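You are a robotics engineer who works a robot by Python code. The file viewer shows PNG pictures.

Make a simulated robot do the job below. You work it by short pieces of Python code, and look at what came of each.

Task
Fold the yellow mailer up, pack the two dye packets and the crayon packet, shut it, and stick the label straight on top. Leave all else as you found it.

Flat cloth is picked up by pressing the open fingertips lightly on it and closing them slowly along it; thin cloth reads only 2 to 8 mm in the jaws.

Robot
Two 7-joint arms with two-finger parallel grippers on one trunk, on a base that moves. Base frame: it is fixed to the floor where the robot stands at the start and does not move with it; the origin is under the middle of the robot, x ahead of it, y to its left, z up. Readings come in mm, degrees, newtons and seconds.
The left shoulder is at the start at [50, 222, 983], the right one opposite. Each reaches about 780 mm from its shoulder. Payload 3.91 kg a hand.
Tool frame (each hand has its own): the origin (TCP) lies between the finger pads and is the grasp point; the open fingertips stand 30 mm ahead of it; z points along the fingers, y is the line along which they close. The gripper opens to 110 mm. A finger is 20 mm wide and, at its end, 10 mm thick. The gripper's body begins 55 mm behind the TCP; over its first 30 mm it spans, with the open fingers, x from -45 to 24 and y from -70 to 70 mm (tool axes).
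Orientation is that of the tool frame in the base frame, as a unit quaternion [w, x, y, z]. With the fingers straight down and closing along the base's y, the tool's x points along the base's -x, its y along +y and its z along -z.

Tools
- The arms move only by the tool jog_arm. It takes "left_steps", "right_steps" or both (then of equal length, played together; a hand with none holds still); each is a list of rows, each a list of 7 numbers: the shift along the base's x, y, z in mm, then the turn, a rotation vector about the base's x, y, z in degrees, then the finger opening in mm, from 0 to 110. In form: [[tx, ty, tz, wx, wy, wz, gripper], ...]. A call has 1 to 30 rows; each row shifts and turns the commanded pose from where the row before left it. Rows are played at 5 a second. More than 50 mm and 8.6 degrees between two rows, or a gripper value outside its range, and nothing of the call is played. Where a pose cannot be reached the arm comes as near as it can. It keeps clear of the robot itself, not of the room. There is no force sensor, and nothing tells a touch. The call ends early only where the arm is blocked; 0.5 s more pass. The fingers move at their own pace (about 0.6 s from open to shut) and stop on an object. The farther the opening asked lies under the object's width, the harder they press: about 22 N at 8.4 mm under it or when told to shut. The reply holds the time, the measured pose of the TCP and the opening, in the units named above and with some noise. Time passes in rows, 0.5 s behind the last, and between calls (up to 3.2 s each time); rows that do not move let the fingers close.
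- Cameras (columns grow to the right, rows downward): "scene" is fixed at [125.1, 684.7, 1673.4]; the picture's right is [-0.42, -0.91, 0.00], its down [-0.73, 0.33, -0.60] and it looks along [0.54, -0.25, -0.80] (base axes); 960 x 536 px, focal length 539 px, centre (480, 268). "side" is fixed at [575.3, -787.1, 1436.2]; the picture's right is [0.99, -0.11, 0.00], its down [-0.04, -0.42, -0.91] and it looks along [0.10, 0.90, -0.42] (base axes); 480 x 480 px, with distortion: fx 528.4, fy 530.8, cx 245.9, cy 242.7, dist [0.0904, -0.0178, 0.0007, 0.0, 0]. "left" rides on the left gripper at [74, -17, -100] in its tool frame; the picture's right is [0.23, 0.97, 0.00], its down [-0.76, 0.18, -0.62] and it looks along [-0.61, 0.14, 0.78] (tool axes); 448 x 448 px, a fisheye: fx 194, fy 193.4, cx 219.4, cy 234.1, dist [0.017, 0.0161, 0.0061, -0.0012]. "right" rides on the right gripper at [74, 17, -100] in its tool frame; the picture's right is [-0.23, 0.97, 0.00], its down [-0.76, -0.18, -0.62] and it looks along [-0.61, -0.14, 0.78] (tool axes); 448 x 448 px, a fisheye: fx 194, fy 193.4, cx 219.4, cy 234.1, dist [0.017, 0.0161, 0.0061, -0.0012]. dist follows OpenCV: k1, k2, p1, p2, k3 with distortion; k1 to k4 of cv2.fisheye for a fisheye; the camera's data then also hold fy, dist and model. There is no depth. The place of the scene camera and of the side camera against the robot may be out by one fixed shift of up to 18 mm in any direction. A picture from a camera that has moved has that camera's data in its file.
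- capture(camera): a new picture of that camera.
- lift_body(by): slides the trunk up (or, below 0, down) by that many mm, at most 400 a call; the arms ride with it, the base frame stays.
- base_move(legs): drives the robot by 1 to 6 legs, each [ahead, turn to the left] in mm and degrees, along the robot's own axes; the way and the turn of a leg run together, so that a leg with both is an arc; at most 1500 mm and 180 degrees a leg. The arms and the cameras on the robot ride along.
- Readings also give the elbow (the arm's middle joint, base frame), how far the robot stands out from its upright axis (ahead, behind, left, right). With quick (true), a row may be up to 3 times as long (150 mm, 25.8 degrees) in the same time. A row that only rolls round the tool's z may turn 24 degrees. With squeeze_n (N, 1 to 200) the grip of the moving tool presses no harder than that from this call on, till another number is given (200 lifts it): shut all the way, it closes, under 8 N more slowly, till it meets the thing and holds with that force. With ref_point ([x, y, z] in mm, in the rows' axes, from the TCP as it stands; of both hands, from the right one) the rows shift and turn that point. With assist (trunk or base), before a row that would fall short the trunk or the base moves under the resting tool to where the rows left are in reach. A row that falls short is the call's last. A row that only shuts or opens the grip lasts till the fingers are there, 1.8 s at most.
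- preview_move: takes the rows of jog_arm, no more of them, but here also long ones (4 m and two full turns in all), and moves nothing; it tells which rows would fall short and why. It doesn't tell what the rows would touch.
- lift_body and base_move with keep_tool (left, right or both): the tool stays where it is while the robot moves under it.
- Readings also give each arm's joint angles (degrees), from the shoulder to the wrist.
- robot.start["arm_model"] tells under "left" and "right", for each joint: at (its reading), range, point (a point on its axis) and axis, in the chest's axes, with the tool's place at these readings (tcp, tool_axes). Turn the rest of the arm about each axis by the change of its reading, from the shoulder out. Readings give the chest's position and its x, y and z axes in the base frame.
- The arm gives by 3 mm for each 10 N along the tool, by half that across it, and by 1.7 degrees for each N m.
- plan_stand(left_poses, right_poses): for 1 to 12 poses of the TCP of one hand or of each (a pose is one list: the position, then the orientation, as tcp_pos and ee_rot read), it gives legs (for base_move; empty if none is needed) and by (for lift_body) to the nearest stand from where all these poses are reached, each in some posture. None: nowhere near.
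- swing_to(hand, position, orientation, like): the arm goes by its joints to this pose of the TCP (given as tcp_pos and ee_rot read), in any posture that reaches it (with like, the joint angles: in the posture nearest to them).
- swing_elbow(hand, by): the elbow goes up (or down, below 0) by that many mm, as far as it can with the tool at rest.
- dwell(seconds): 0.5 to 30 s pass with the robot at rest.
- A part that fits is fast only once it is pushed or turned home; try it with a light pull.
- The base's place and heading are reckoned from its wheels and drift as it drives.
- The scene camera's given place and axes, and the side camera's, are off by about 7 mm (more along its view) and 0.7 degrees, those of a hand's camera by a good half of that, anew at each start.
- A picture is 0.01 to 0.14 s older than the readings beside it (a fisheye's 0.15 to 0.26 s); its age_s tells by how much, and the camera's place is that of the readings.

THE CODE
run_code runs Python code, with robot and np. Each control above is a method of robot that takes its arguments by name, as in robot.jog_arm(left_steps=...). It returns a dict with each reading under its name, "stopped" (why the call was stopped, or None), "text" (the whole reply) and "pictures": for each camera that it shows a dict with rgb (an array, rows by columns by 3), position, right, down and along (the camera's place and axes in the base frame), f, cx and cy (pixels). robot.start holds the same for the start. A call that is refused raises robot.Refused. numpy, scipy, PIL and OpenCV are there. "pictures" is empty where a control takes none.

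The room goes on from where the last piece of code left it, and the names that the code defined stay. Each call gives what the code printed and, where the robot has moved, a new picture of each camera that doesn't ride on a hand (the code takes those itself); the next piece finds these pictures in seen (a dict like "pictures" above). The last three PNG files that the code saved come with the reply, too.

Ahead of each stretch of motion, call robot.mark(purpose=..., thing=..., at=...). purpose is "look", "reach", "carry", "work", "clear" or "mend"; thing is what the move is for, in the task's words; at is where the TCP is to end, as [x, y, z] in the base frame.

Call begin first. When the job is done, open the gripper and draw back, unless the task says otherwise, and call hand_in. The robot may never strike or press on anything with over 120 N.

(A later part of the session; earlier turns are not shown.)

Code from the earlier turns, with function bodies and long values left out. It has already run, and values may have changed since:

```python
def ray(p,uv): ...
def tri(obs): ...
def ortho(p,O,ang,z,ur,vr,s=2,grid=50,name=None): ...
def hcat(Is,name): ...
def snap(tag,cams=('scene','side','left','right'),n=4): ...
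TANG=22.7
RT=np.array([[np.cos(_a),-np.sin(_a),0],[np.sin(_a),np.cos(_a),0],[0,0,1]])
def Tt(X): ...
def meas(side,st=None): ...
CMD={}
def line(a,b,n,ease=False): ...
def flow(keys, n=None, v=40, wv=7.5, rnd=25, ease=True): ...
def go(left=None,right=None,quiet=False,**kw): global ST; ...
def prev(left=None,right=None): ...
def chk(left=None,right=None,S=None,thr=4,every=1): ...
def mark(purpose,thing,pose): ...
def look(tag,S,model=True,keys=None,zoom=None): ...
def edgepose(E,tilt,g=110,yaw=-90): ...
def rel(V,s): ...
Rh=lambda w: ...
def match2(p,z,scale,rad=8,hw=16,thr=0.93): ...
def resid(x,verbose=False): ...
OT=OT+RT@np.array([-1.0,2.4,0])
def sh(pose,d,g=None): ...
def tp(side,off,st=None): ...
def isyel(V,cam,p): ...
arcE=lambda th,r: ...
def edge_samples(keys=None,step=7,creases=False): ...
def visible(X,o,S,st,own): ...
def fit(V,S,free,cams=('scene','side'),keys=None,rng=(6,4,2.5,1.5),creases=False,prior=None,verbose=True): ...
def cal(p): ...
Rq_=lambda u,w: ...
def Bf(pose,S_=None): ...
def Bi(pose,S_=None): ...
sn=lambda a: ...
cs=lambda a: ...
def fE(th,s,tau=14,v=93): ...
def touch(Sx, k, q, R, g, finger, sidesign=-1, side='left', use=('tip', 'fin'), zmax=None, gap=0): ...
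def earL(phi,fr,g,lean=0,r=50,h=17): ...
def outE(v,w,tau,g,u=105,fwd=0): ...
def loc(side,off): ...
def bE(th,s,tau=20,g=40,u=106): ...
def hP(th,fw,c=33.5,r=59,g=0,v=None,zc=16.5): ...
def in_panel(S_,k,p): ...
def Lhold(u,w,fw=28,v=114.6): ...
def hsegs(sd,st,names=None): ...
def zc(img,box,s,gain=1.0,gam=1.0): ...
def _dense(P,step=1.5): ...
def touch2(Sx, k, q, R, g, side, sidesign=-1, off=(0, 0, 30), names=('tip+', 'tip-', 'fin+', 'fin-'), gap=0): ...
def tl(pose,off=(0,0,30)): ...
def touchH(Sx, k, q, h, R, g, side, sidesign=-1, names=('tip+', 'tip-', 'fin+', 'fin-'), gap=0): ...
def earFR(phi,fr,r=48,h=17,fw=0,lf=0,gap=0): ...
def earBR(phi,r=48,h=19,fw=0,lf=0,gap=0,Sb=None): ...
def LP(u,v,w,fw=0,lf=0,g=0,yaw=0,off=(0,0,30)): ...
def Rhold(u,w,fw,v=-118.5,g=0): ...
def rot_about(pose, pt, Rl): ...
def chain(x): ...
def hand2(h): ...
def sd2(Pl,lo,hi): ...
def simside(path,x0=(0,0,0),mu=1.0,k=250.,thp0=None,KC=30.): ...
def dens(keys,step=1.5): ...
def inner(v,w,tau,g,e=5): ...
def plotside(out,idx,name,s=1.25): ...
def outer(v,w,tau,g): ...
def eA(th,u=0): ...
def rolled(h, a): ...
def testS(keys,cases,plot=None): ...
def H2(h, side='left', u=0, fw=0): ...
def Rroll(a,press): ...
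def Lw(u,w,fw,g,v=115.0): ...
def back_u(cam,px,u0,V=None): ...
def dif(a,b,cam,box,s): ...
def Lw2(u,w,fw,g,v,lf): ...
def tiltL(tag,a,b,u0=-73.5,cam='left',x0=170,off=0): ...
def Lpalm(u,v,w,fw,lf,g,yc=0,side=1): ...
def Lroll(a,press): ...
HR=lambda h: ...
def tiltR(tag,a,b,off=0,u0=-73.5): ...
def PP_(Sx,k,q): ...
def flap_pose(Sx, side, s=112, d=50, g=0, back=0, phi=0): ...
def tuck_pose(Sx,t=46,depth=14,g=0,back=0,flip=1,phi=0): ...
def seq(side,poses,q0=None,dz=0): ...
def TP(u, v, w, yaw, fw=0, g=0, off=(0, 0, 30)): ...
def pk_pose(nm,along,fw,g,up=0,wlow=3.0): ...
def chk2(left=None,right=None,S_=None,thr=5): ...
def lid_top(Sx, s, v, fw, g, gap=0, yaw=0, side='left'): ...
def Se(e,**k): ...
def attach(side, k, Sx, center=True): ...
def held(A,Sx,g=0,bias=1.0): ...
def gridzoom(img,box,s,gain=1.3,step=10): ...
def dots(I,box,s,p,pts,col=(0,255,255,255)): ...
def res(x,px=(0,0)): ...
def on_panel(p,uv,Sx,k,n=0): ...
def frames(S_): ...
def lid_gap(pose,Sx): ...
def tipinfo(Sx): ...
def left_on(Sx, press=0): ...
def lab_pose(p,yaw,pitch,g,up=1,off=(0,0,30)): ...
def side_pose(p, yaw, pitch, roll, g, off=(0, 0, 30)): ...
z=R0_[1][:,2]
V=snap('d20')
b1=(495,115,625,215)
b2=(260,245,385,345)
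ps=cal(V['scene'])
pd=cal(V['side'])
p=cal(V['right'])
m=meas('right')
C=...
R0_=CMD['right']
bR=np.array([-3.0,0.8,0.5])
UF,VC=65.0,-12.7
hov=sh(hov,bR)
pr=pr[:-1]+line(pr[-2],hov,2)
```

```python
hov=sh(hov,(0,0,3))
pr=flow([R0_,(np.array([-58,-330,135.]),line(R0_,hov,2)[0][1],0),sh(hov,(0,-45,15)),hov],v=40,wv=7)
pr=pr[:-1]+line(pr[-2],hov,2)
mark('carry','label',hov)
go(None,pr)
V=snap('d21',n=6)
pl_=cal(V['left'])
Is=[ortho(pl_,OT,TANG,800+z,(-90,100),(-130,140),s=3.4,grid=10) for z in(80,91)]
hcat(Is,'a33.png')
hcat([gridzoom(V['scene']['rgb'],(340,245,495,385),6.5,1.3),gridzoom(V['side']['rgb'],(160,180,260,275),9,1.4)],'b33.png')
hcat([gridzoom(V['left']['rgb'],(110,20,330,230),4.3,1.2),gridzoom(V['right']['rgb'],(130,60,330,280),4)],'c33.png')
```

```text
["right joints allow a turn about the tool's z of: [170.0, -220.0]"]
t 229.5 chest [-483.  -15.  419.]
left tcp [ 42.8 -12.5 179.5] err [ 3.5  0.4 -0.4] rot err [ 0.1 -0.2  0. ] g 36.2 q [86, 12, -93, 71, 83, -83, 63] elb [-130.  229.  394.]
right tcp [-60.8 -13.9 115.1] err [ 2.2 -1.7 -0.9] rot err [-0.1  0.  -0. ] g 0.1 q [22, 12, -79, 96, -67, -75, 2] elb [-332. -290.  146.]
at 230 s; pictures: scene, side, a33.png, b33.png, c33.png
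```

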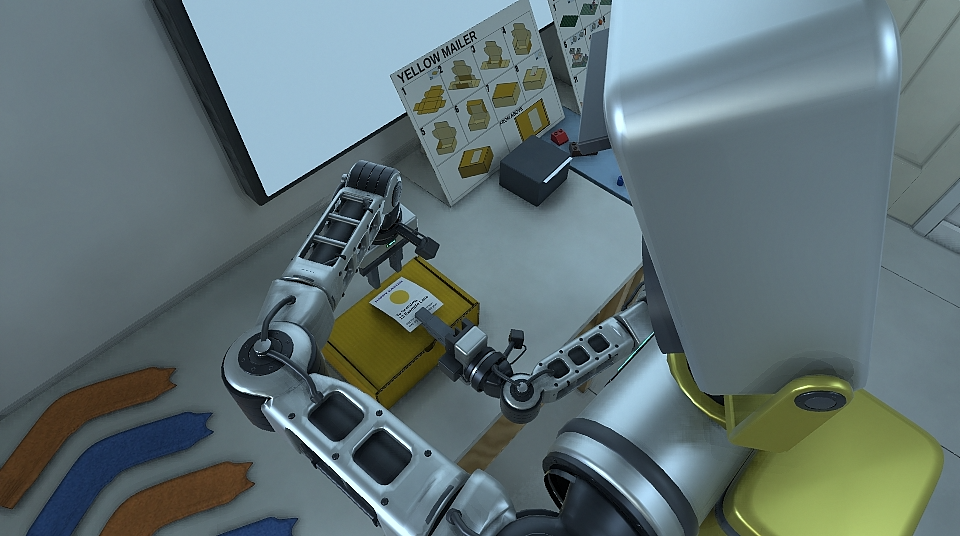

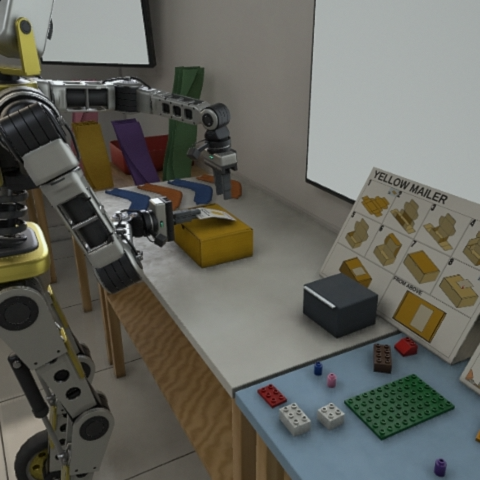

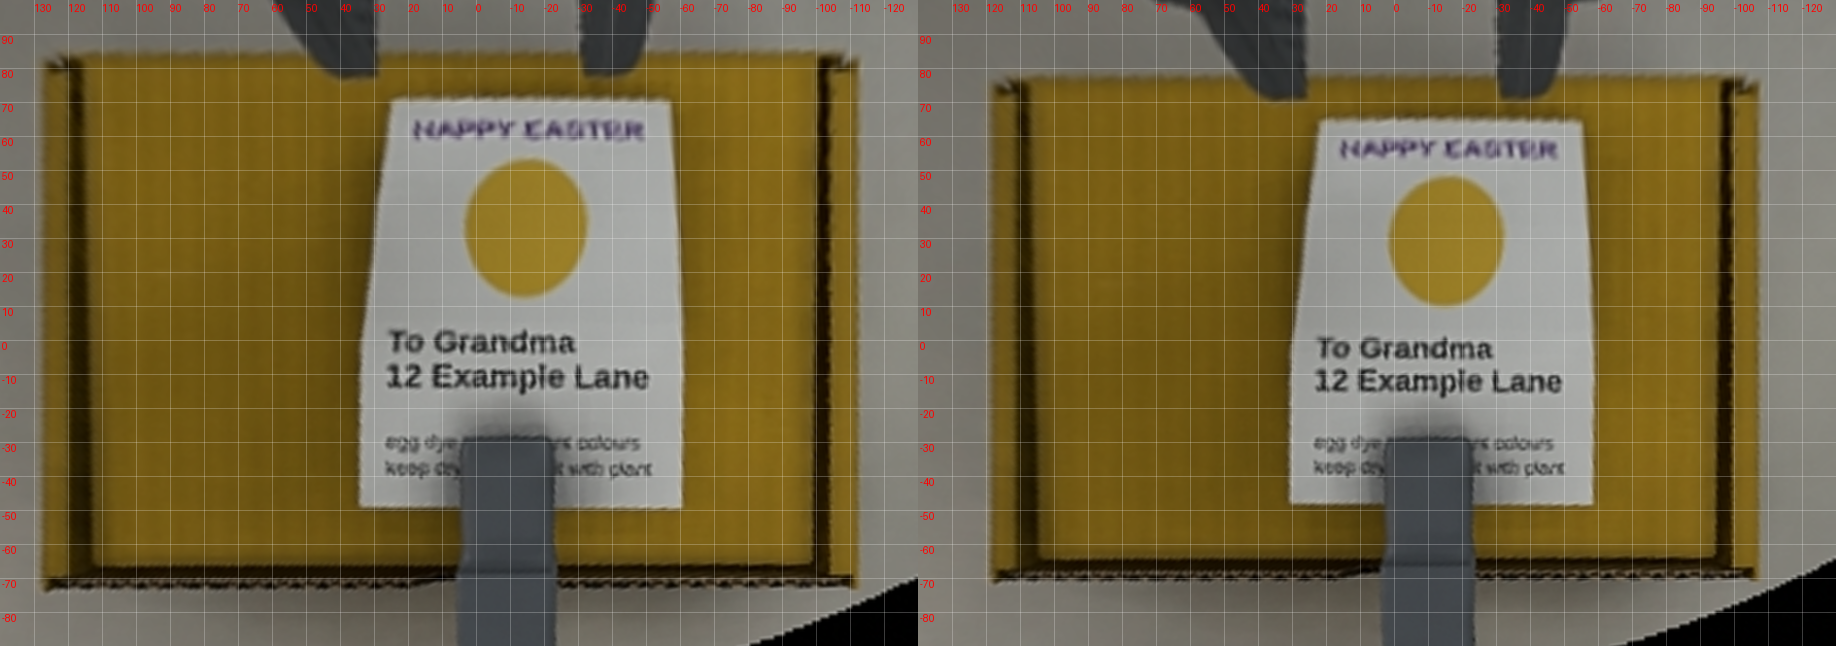

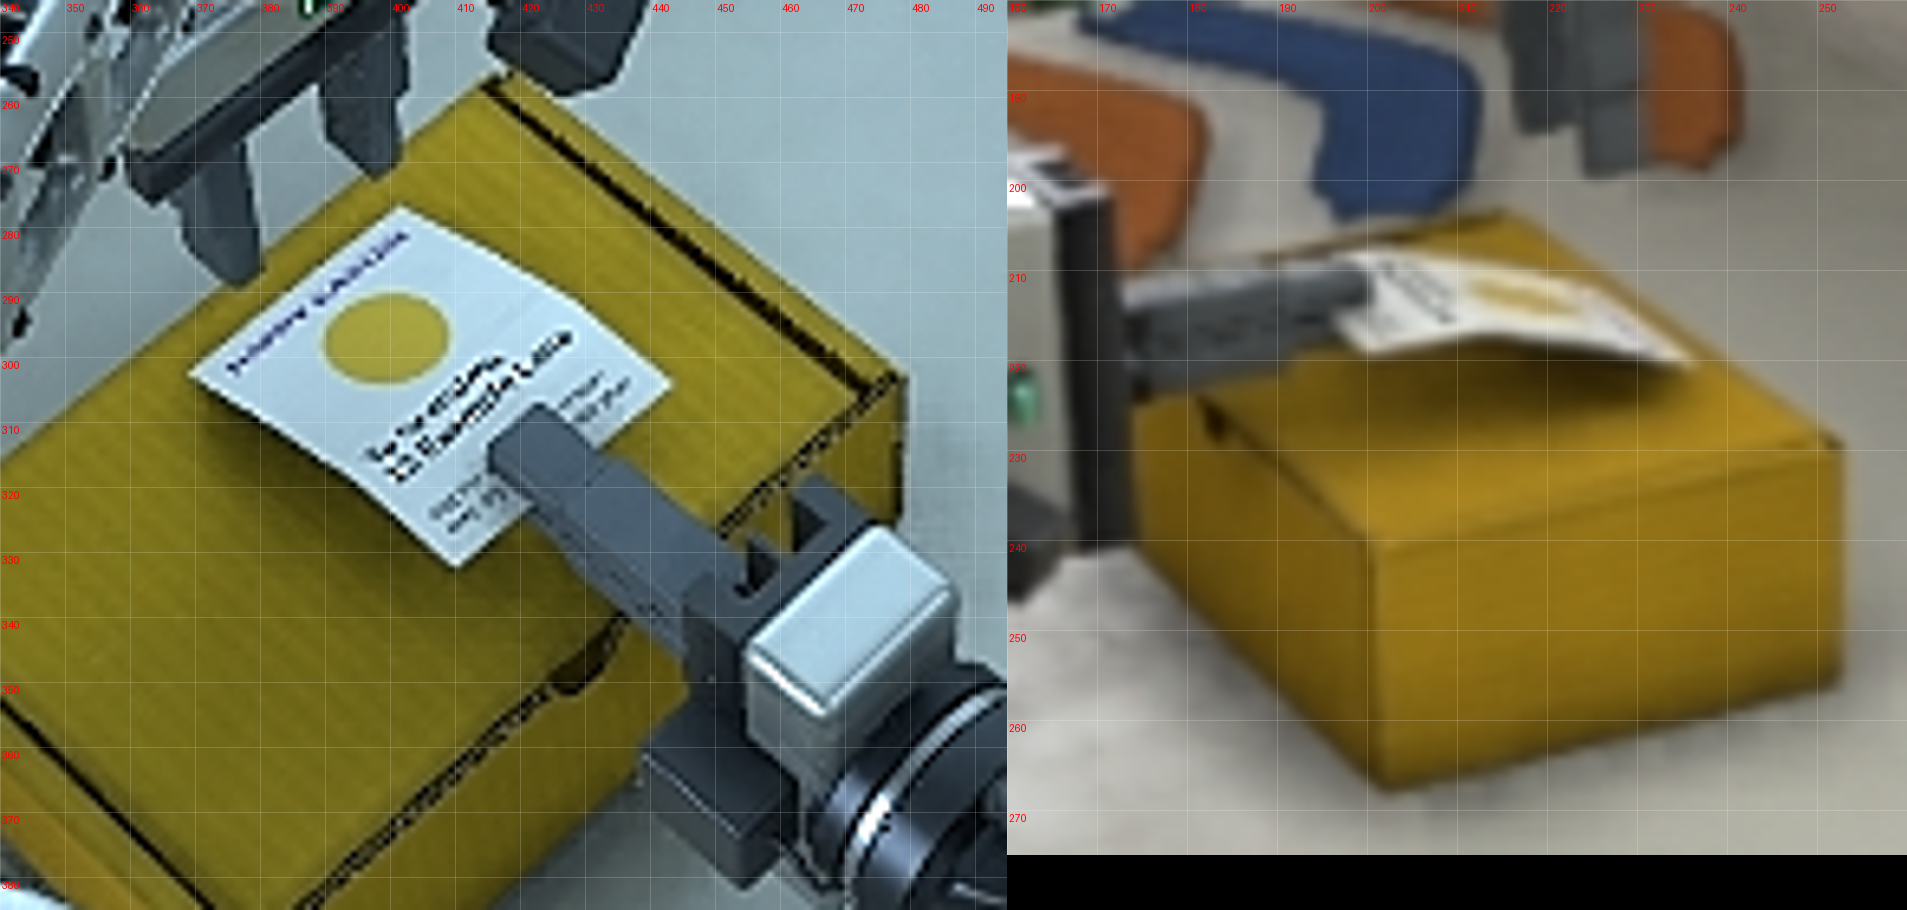

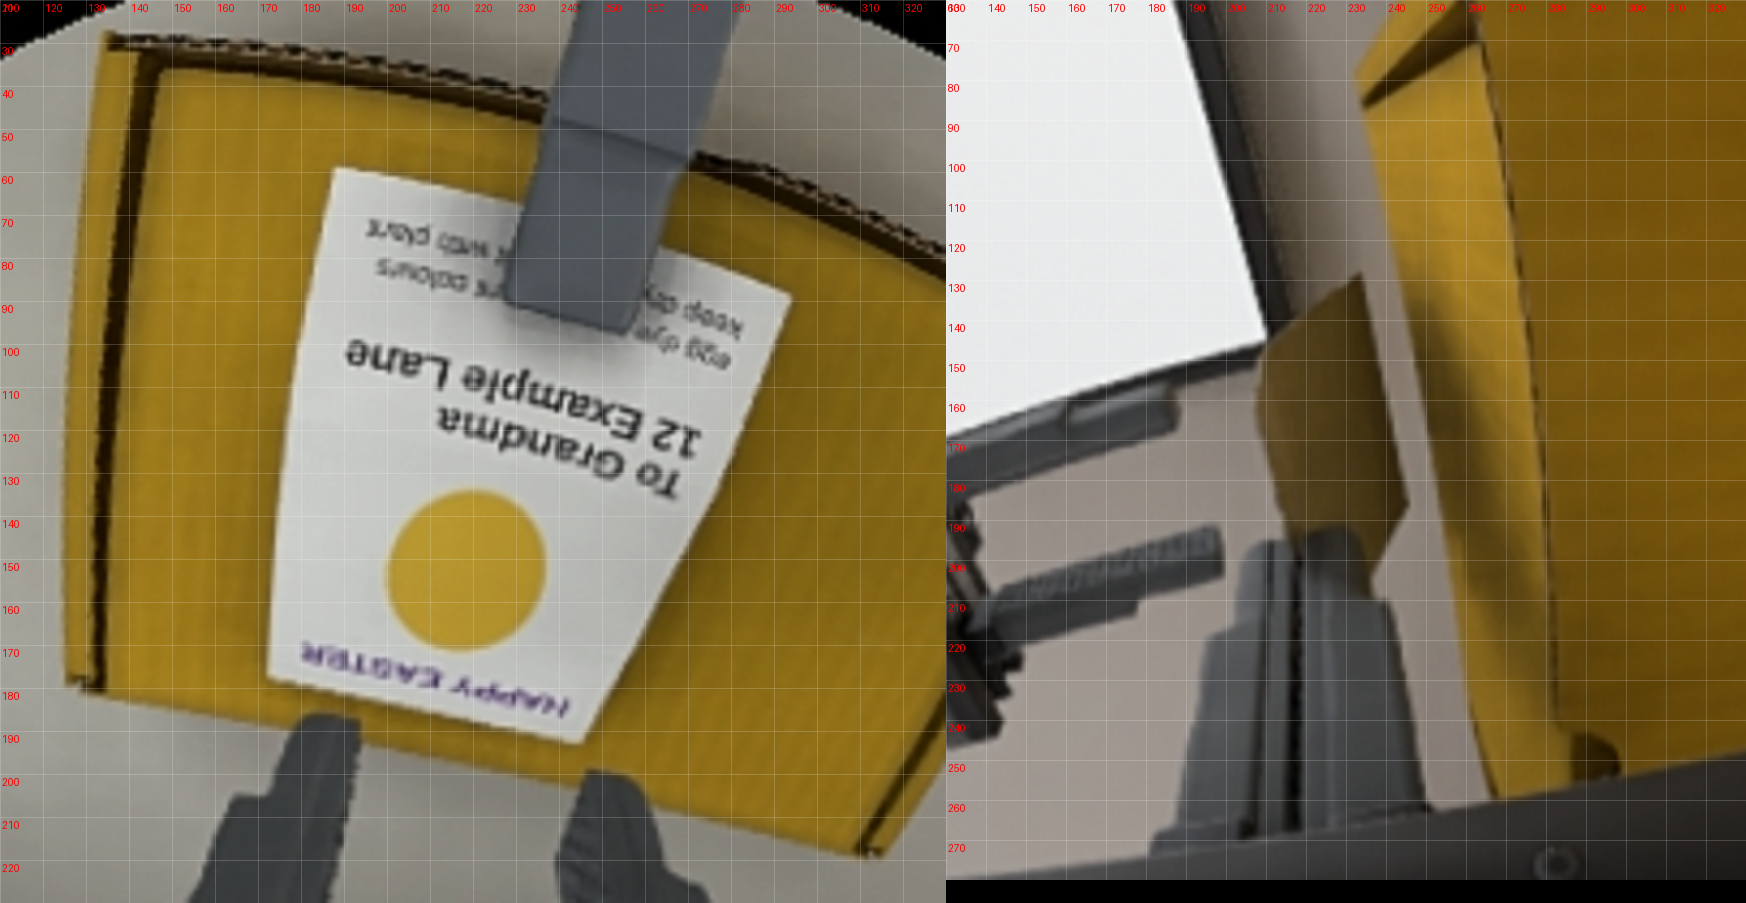

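```python
R0_=CMD['right']; L0_=CMD['left']
bR=CMD['right'][0]-meas('right')[0]; bL=np.array([-2.3,-0.8,0.2])
yawL=0.3+0.75; v0=-13.9+2.6
def lay(f,dh=0):
    h=105.4+(88.6-105.4)*f; ku=64.8-np.sqrt(76.3**2-(h-80.4)**2)
    return sh(side_pose((ku,v0+53*sn(yawL),h+dh),yawL,8*f,90,0,off=(0,0,53)),bR)
pr=[lay(0,6),lay(0,2),lay(0.15),lay(0.4),lay(0.65),lay(0.88),lay(1)]
print([np.round(p[0]-R0_[0],1).tolist() for p in pr])
def press(u,d=0,v=-12.2):
    top=80.7-(84-u)*np.tan(np.radians(1.7 if d>0 else 0.9))+0.3
    return sh(TP(u,v,top-d,0.35,0,36),bL)
pl=flow([L0_,press(52,-14)],n=7)+[press(52,-6),press(52,-1.5),press(52,1.5),press(52,3),press(52,3)]
chk2(pl,pr,thr=6); prev(pl,pr)
mark('carry','label',pr[-1])
go(pl,pr)
V=snap('d22',n=6)
pl_=cal(V['left'])
ortho(pl_,OT,TANG,800+80,(-90,100),(-130,140),s=4,grid=10).save('a34.png')
hcat([gridzoom(V['scene']['rgb'],(340,245,495,385),6.5,1.3),gridzoom(V['side']['rgb'],(160,180,260,275),9,1.4)],'b34.png')
hcat([gridzoom(V['left']['rgb'],(90,20,350,260),3.6,1.2),gridzoom(V['right']['rgb'],(130,60,330,280),4)],'c34.png')
```

```text
[[0.5, 2.6, -3.7], [0.5, 2.6, -7.7], [-0.3, 2.6, -11.1], [-1.4, 2.6, -13.5], [-2.2, 2.7, -15.8], [-2.6, 2.7, -18.0], [-2.7, 2.7, -19.1]]
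rows 12 7 hands ((68.2, 'cam/body'), 10) {'l:tip+/lid': (-2.2, 10), 'l:tip-/lid': (-2.2, 10), 'r:fin+/front': (1.5, 6), 'r:fin+/lid': (2.3, 6), 'r:fin+/tuck': (3.1, 6), 'r:tip+/lid': (4.8, 6)}
every row is in reach
["left joints allow a turn about the tool's z of: [220.0, -120.0]", "right joints allow a turn about the tool's z of: [110.0, -230.0]"]
t 232.0 chest [-482.  -16.  420.]
left tcp [ 51.2 -11.6 112. ] err [1.5 1.4 4.7] rot err [-0.1 -0.4  0. ] g 35.7 q [79, 6, -95, 57, 84, -78, 55] elb [-129.  203.  358.]
right tcp [-62.3 -10.2  97.4] err [ 3.5 -0.6  0.5] rot err [ 0.1  0.1 -0. ] g 0.0 q [20, 12, -77, 97, -59, -73, -2] elb [-338. -286.  144.]
at 232 s; pictures: scene, side, a34.png, b34.png, c34.png
```

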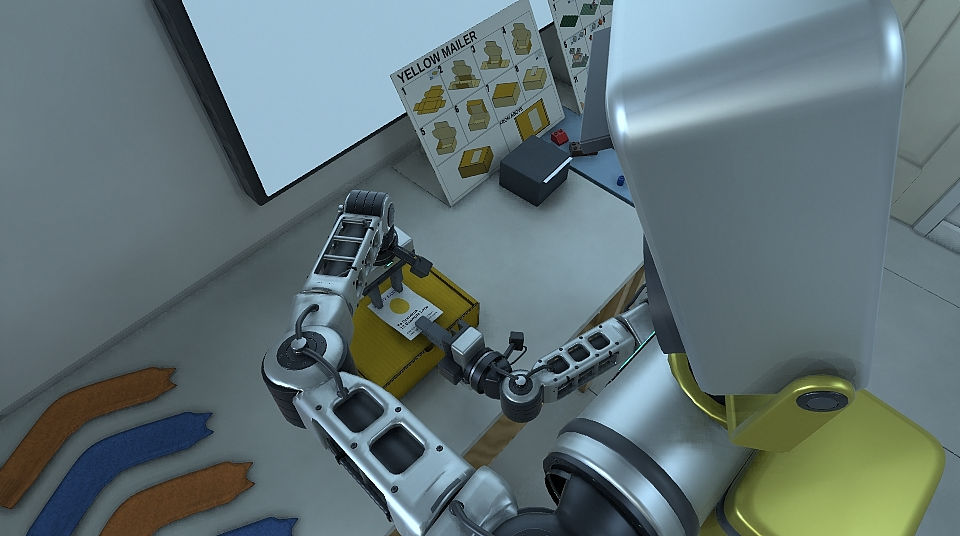

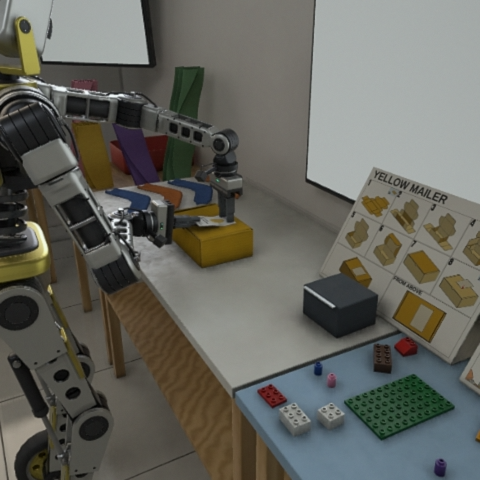

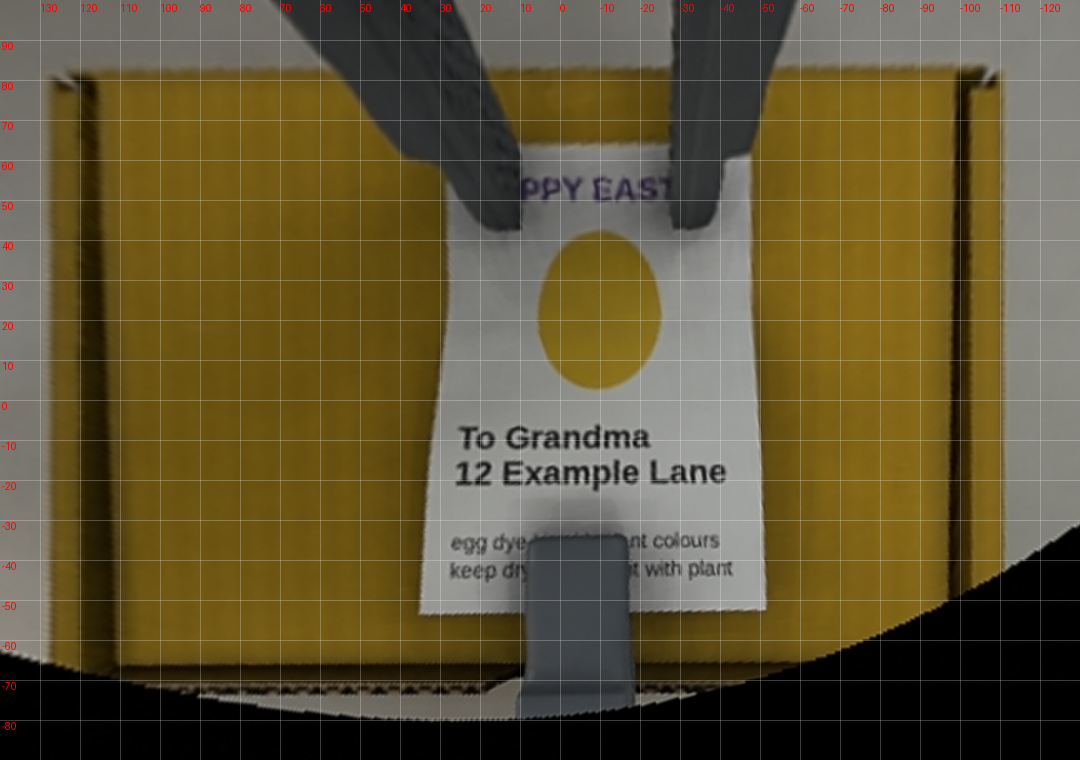

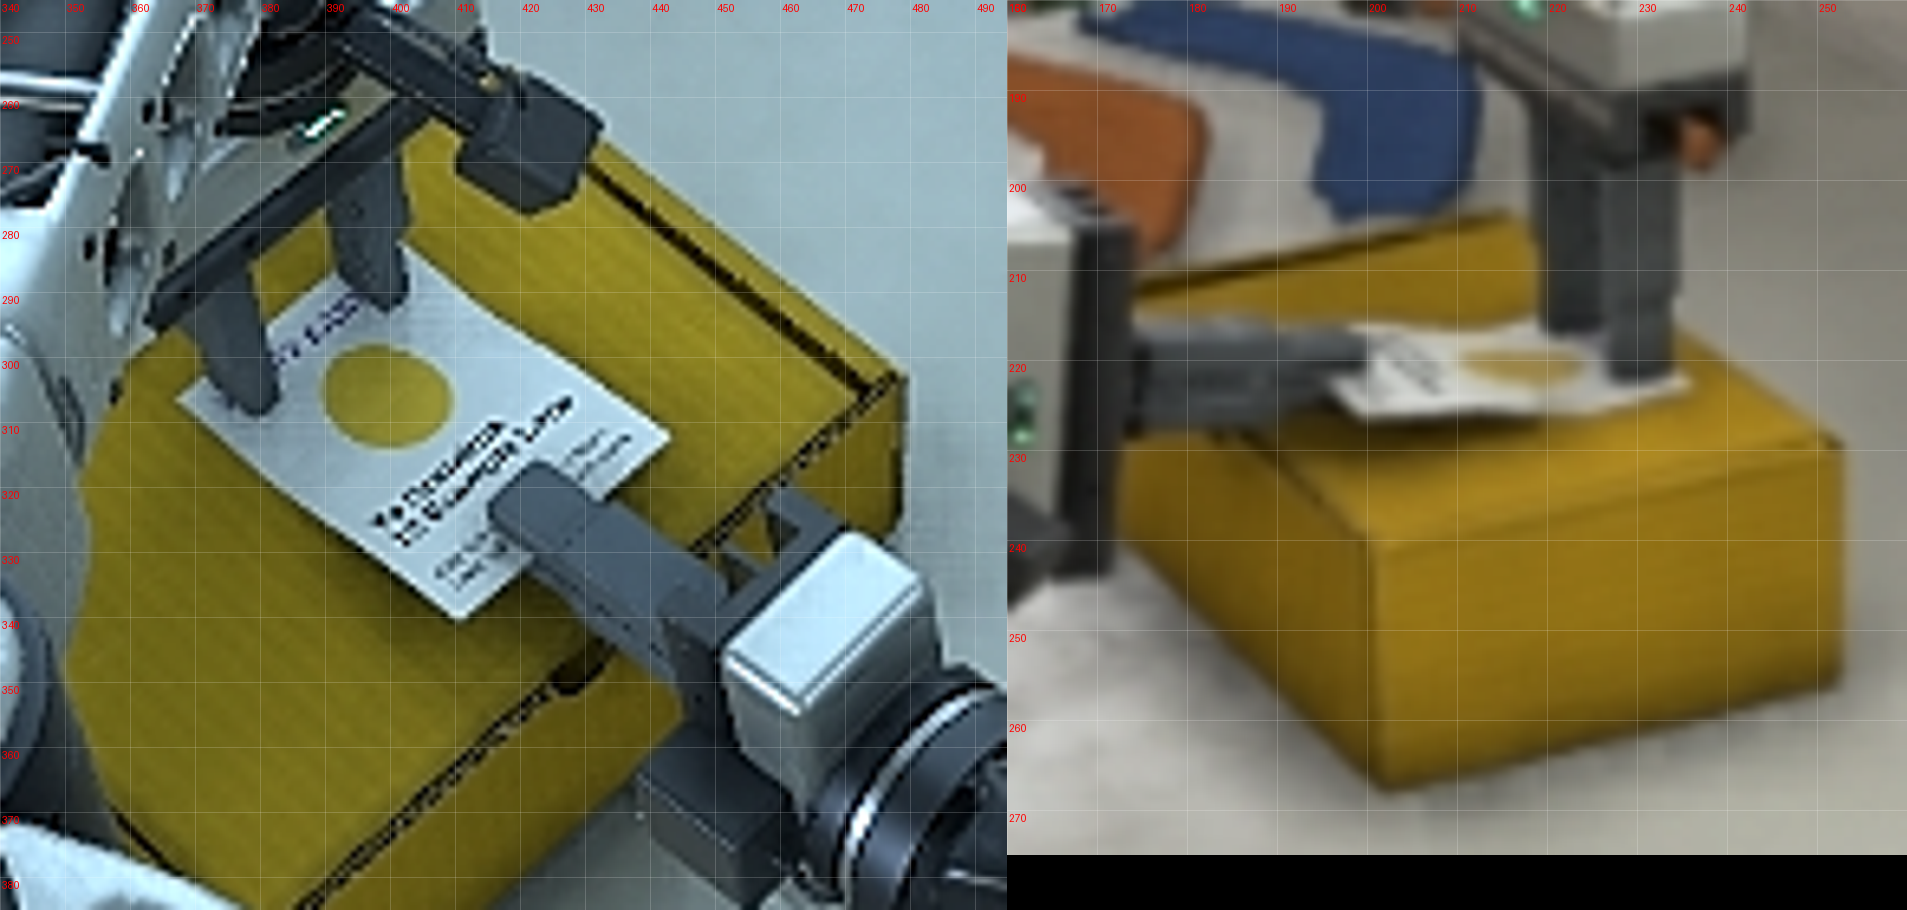

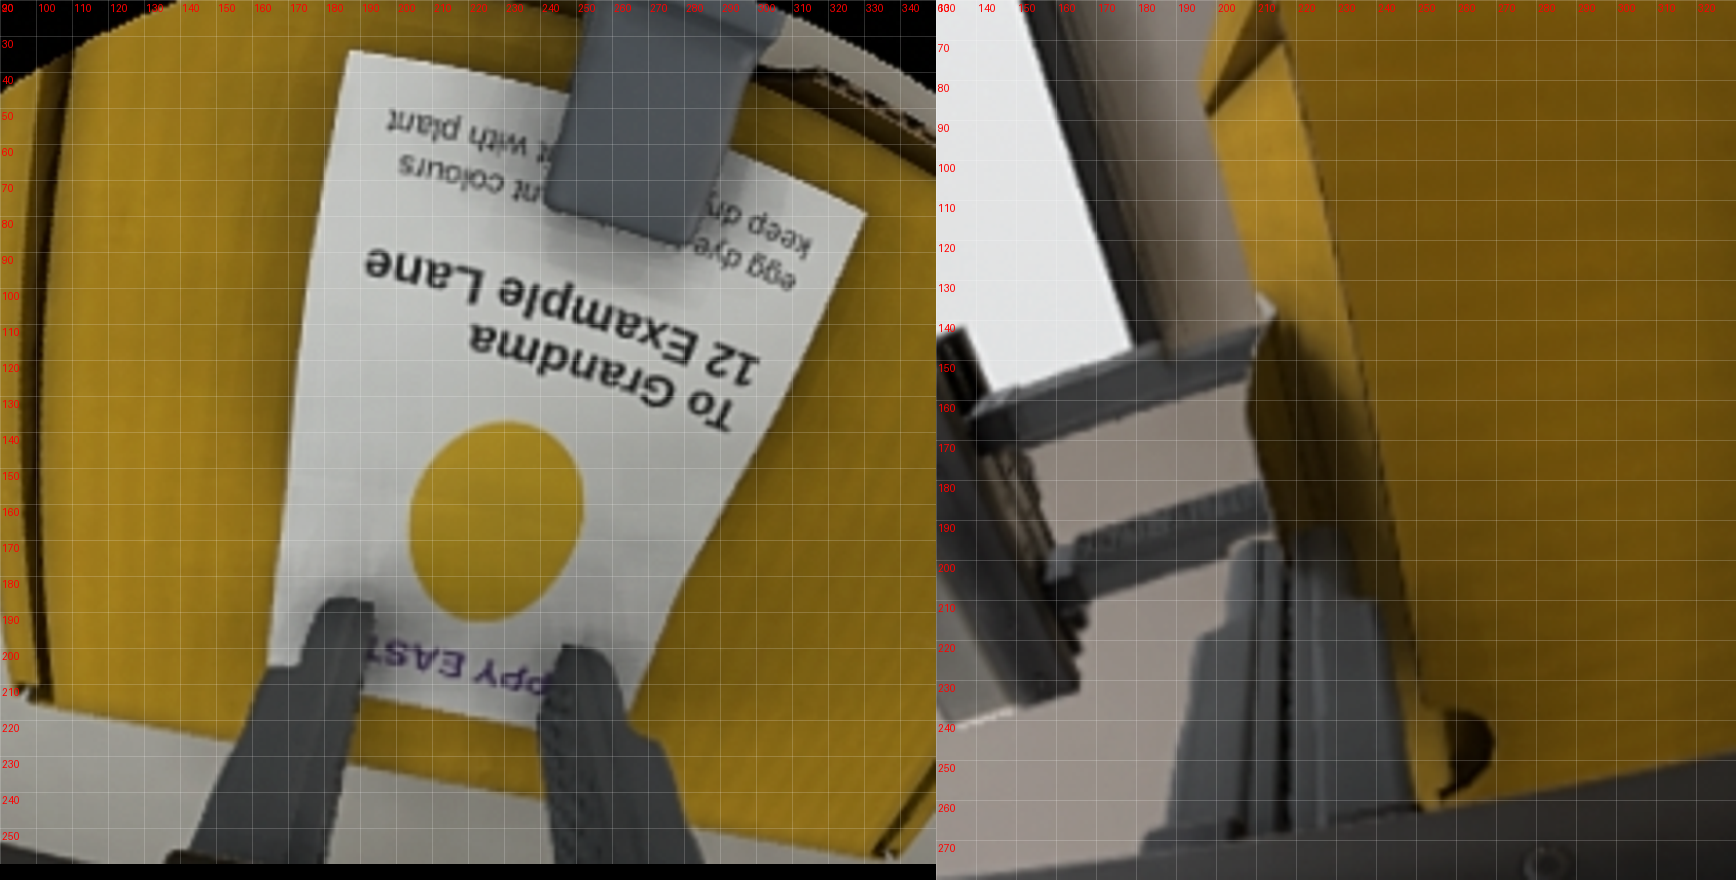

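```python
R0_=CMD['right']; z=R0_[1][:,2]
r1=sh(R0_,(0,0,3.2),7)
pr=[sh(R0_,(0,0,1.2),7),sh(R0_,(0,0,2.6),7),r1]+[(r1[0]-z*d,r1[1],7) for d in(8,22)]
r2=(r1[0]-z*46,r1[1],9); rest=side_pose((-125,-200,150),15,12,90,60)
pr+=flow([pr[-1],r2,sh(r2,(-14,-40,18),20),rest],v=32)
chk2(None,pr,thr=5); prev(None,pr)
mark('clear','label',rest)
go(None,pr)
V=snap('d23',n=4)
hcat([gridzoom(V['scene']['rgb'],(340,245,495,385),6.5,1.3),gridzoom(V['side']['rgb'],(160,180,260,275),9,1.4)],'b35.png')
ortho(cal(V['left']),OT,TANG,800+80,(-90,100),(-130,140),s=4,grid=10).save('a35.png')
```

```text
rows 0 14 hands ((66.7, 'cam/body'), 2) {'r:fin+/front': (-0.8, 0), 'r:tip+/lid': (2.8, 0), 'r:fin+/lid': (0.1, 0), 'r:fin+/tuck': (0.8, 0)}
every row is in reach
["right joints allow a turn about the tool's z of: [310.0, -190.0]"]
t 235.3 chest [-482.  -16.  419.]
left tcp [ 51.2 -11.6 111.9] err [1.5 1.4 4.6] rot err [ 0.  -0.6 -0.1] g 35.8 q [79, 7, -95, 58, 83, -78, 55] elb [-132.  206.  360.]
right tcp [-153.2 -207.6  155.3] err [ 0.2 -0.  -0.9] rot err [-0.1  0.1 -0.1] g 60.1 q [15, 69, -78, 137, -59, -57, 13] elb [-417. -512.  297.]
at 235 s; pictures: scene, side, b35.png, a35.png
```

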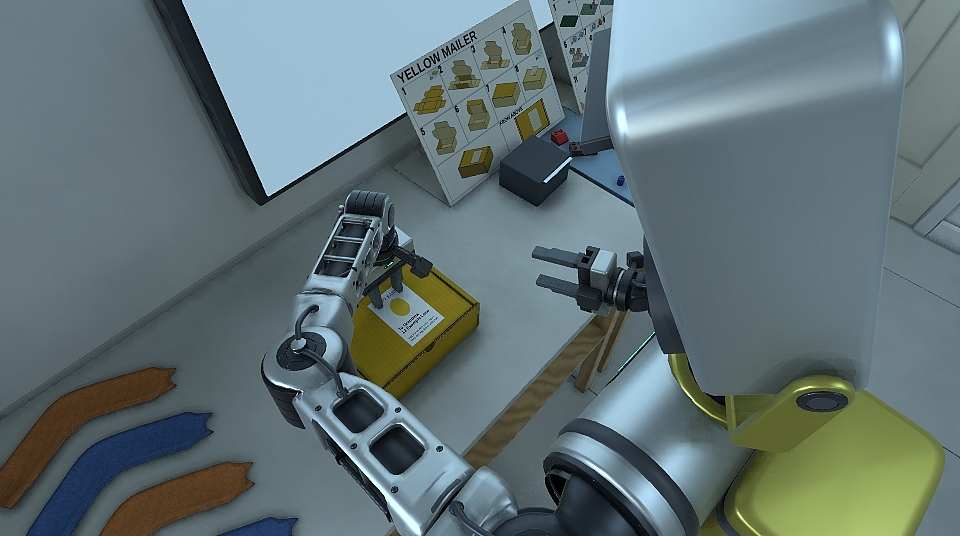

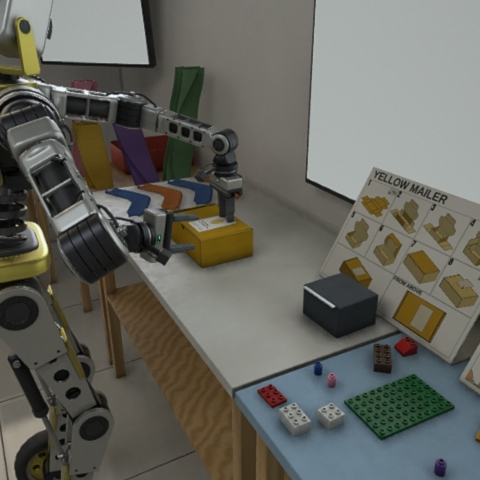

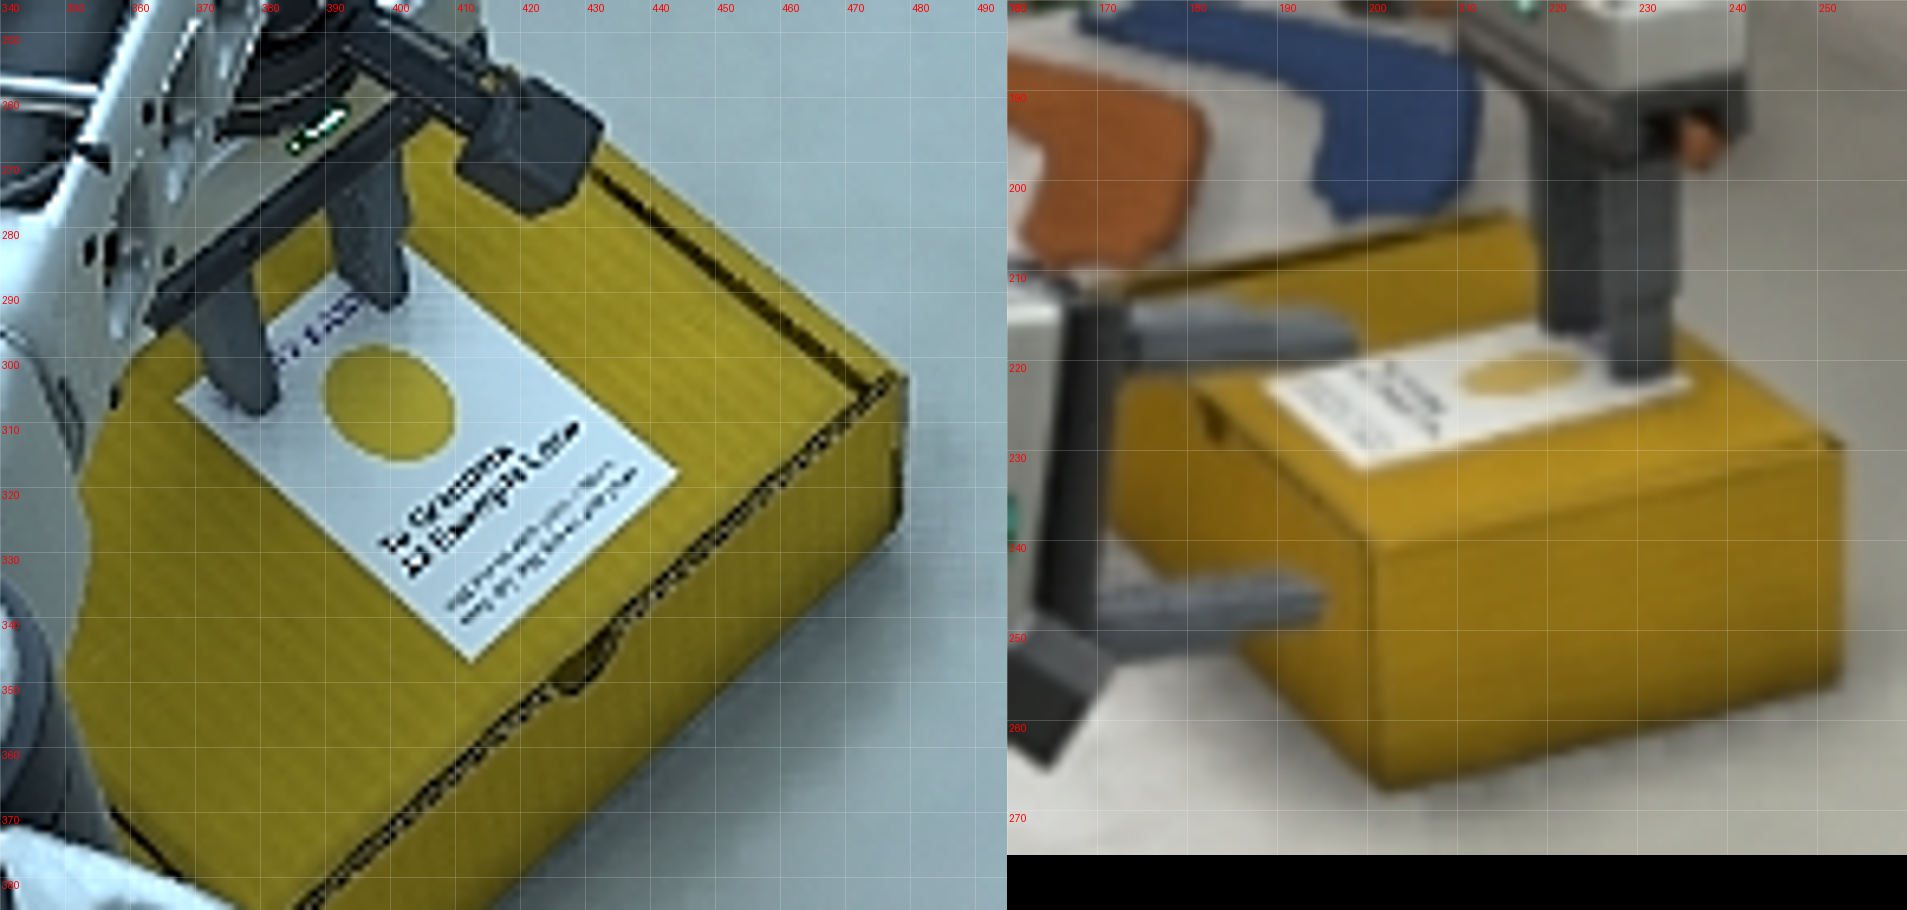

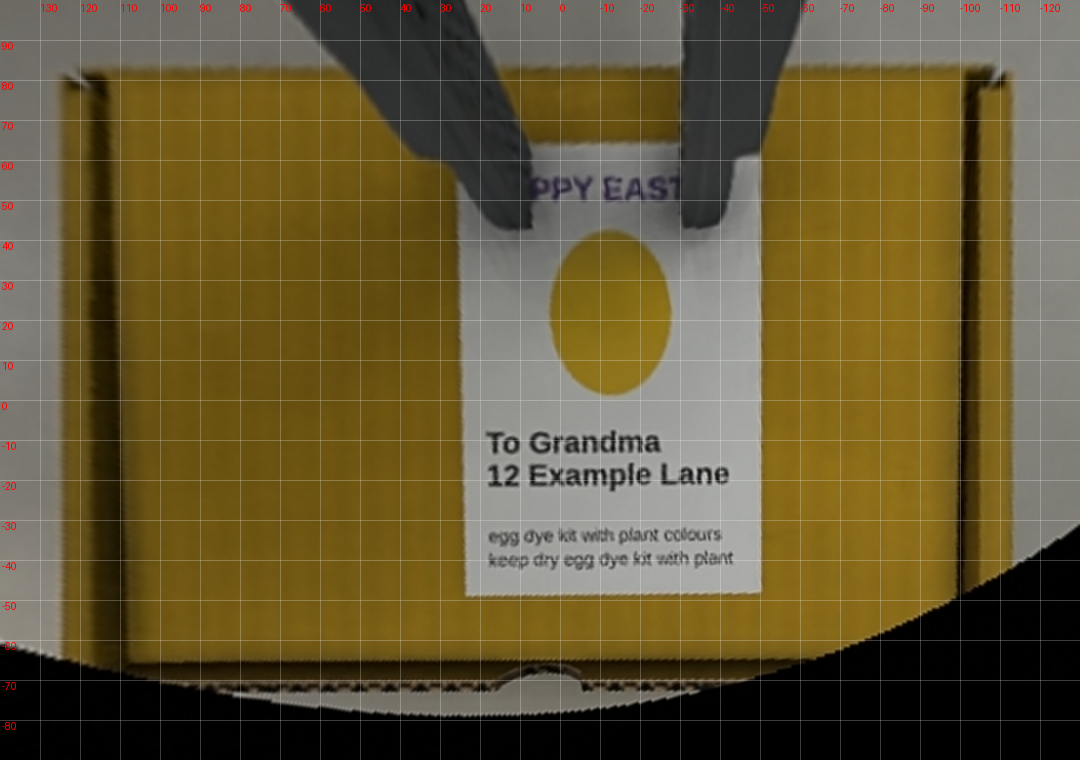

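```python
L0_=CMD['left']
def pp(u,d):
    top=82.0+(u-52)*np.tan(np.radians(1.7))   # contact height as read at the first press, along the pressed lid
    return sh(TP(u,-12.2,top-d,0.35,0,36),bL)
pl=[pp(52,-3),pp(46,-8),pp(20,-9),pp(8,-6),pp(7.5,0),pp(7.5,3),pp(7.5,4.2),pp(7.5,4.2),pp(7.5,4.2),
    pp(7.5,-4),pp(2,-9),pp(-20,-10),pp(-31,-7),pp(-31.5,0),pp(-31.5,3),pp(-31.5,4.2),pp(-31.5,4.2),pp(-31.5,4.2)]
print((pl[0][0]-L0_[0]).round(1))
mark('work','label',pl[-1])
go(pl,None)
V=snap('d24',cams=('scene','side'),n=2)
up=sh(TP(10,60,190,0.35,5,70),bL)
pl2=flow([CMD['left'],pp(-31.5,-26),up],v=30)
chk2(pl2[1:],None,thr=8)
mark('clear','label',up)
go(pl2,None)
V=snap('d25',n=6)
hcat([gridzoom(V['scene']['rgb'],(305,245,495,425),5.5,1.3),gridzoom(V['side']['rgb'],(160,190,260,275),9,1.4)],'b36.png')
ortho(cal(V['left']),OT,TANG,800+80,(-95,100),(-130,140),s=4.5,grid=10).save('a36.png')
hcat([zc(V['left']['rgb'],(0,0,448,448),2,1.3),zc(V['right']['rgb'],(0,0,448,448),2,1.3)],'c36.png')
```

```text
[0.  0.  7.9]
["left joints allow a turn about the tool's z of: [240.0, -100.0]"]
t 238.9 chest [-482.  -16.  418.]
left tcp [-33.2 -12.4 108.2] err [0.6 0.6 2.7] rot err [ 0.  -0.4 -0.1] g 35.8 q [78, 16, -97, 84, 79, -79, 73] elb [-137.  252.  360.]
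right tcp [-153.  -207.6  154.9] err [ 0.4  0.  -1.3] rot err [-0.2  0.1 -0.2] g 60.1 q [15, 69, -78, 137, -59, -57, 13] elb [-416. -510.  298.]
rows 6 0 hands ((141.8, 'body/tip-'), 0) {}
["left joints allow a turn about the tool's z of: [230.0, -100.0]"]
t 240.7 chest [-482.  -17.  417.]
left tcp [  7.5  60.  219.9] err [ 2.5  0.8 -0.2] rot err [ 0.1 -0.1 -0.1] g 70.1 q [90, 28, -92, 91, 85, -86, 66] elb [-147.  313.  416.]
right tcp [-152.8 -207.7  155.1] err [ 0.6 -0.1 -1.1] rot err [-0.2  0.1 -0.2] g 60.1 q [15, 69, -78, 138, -59, -57, 13] elb [-416. -510.  298.]
at 241 s; pictures: scene, side, b36.png, a36.png, c36.png
```

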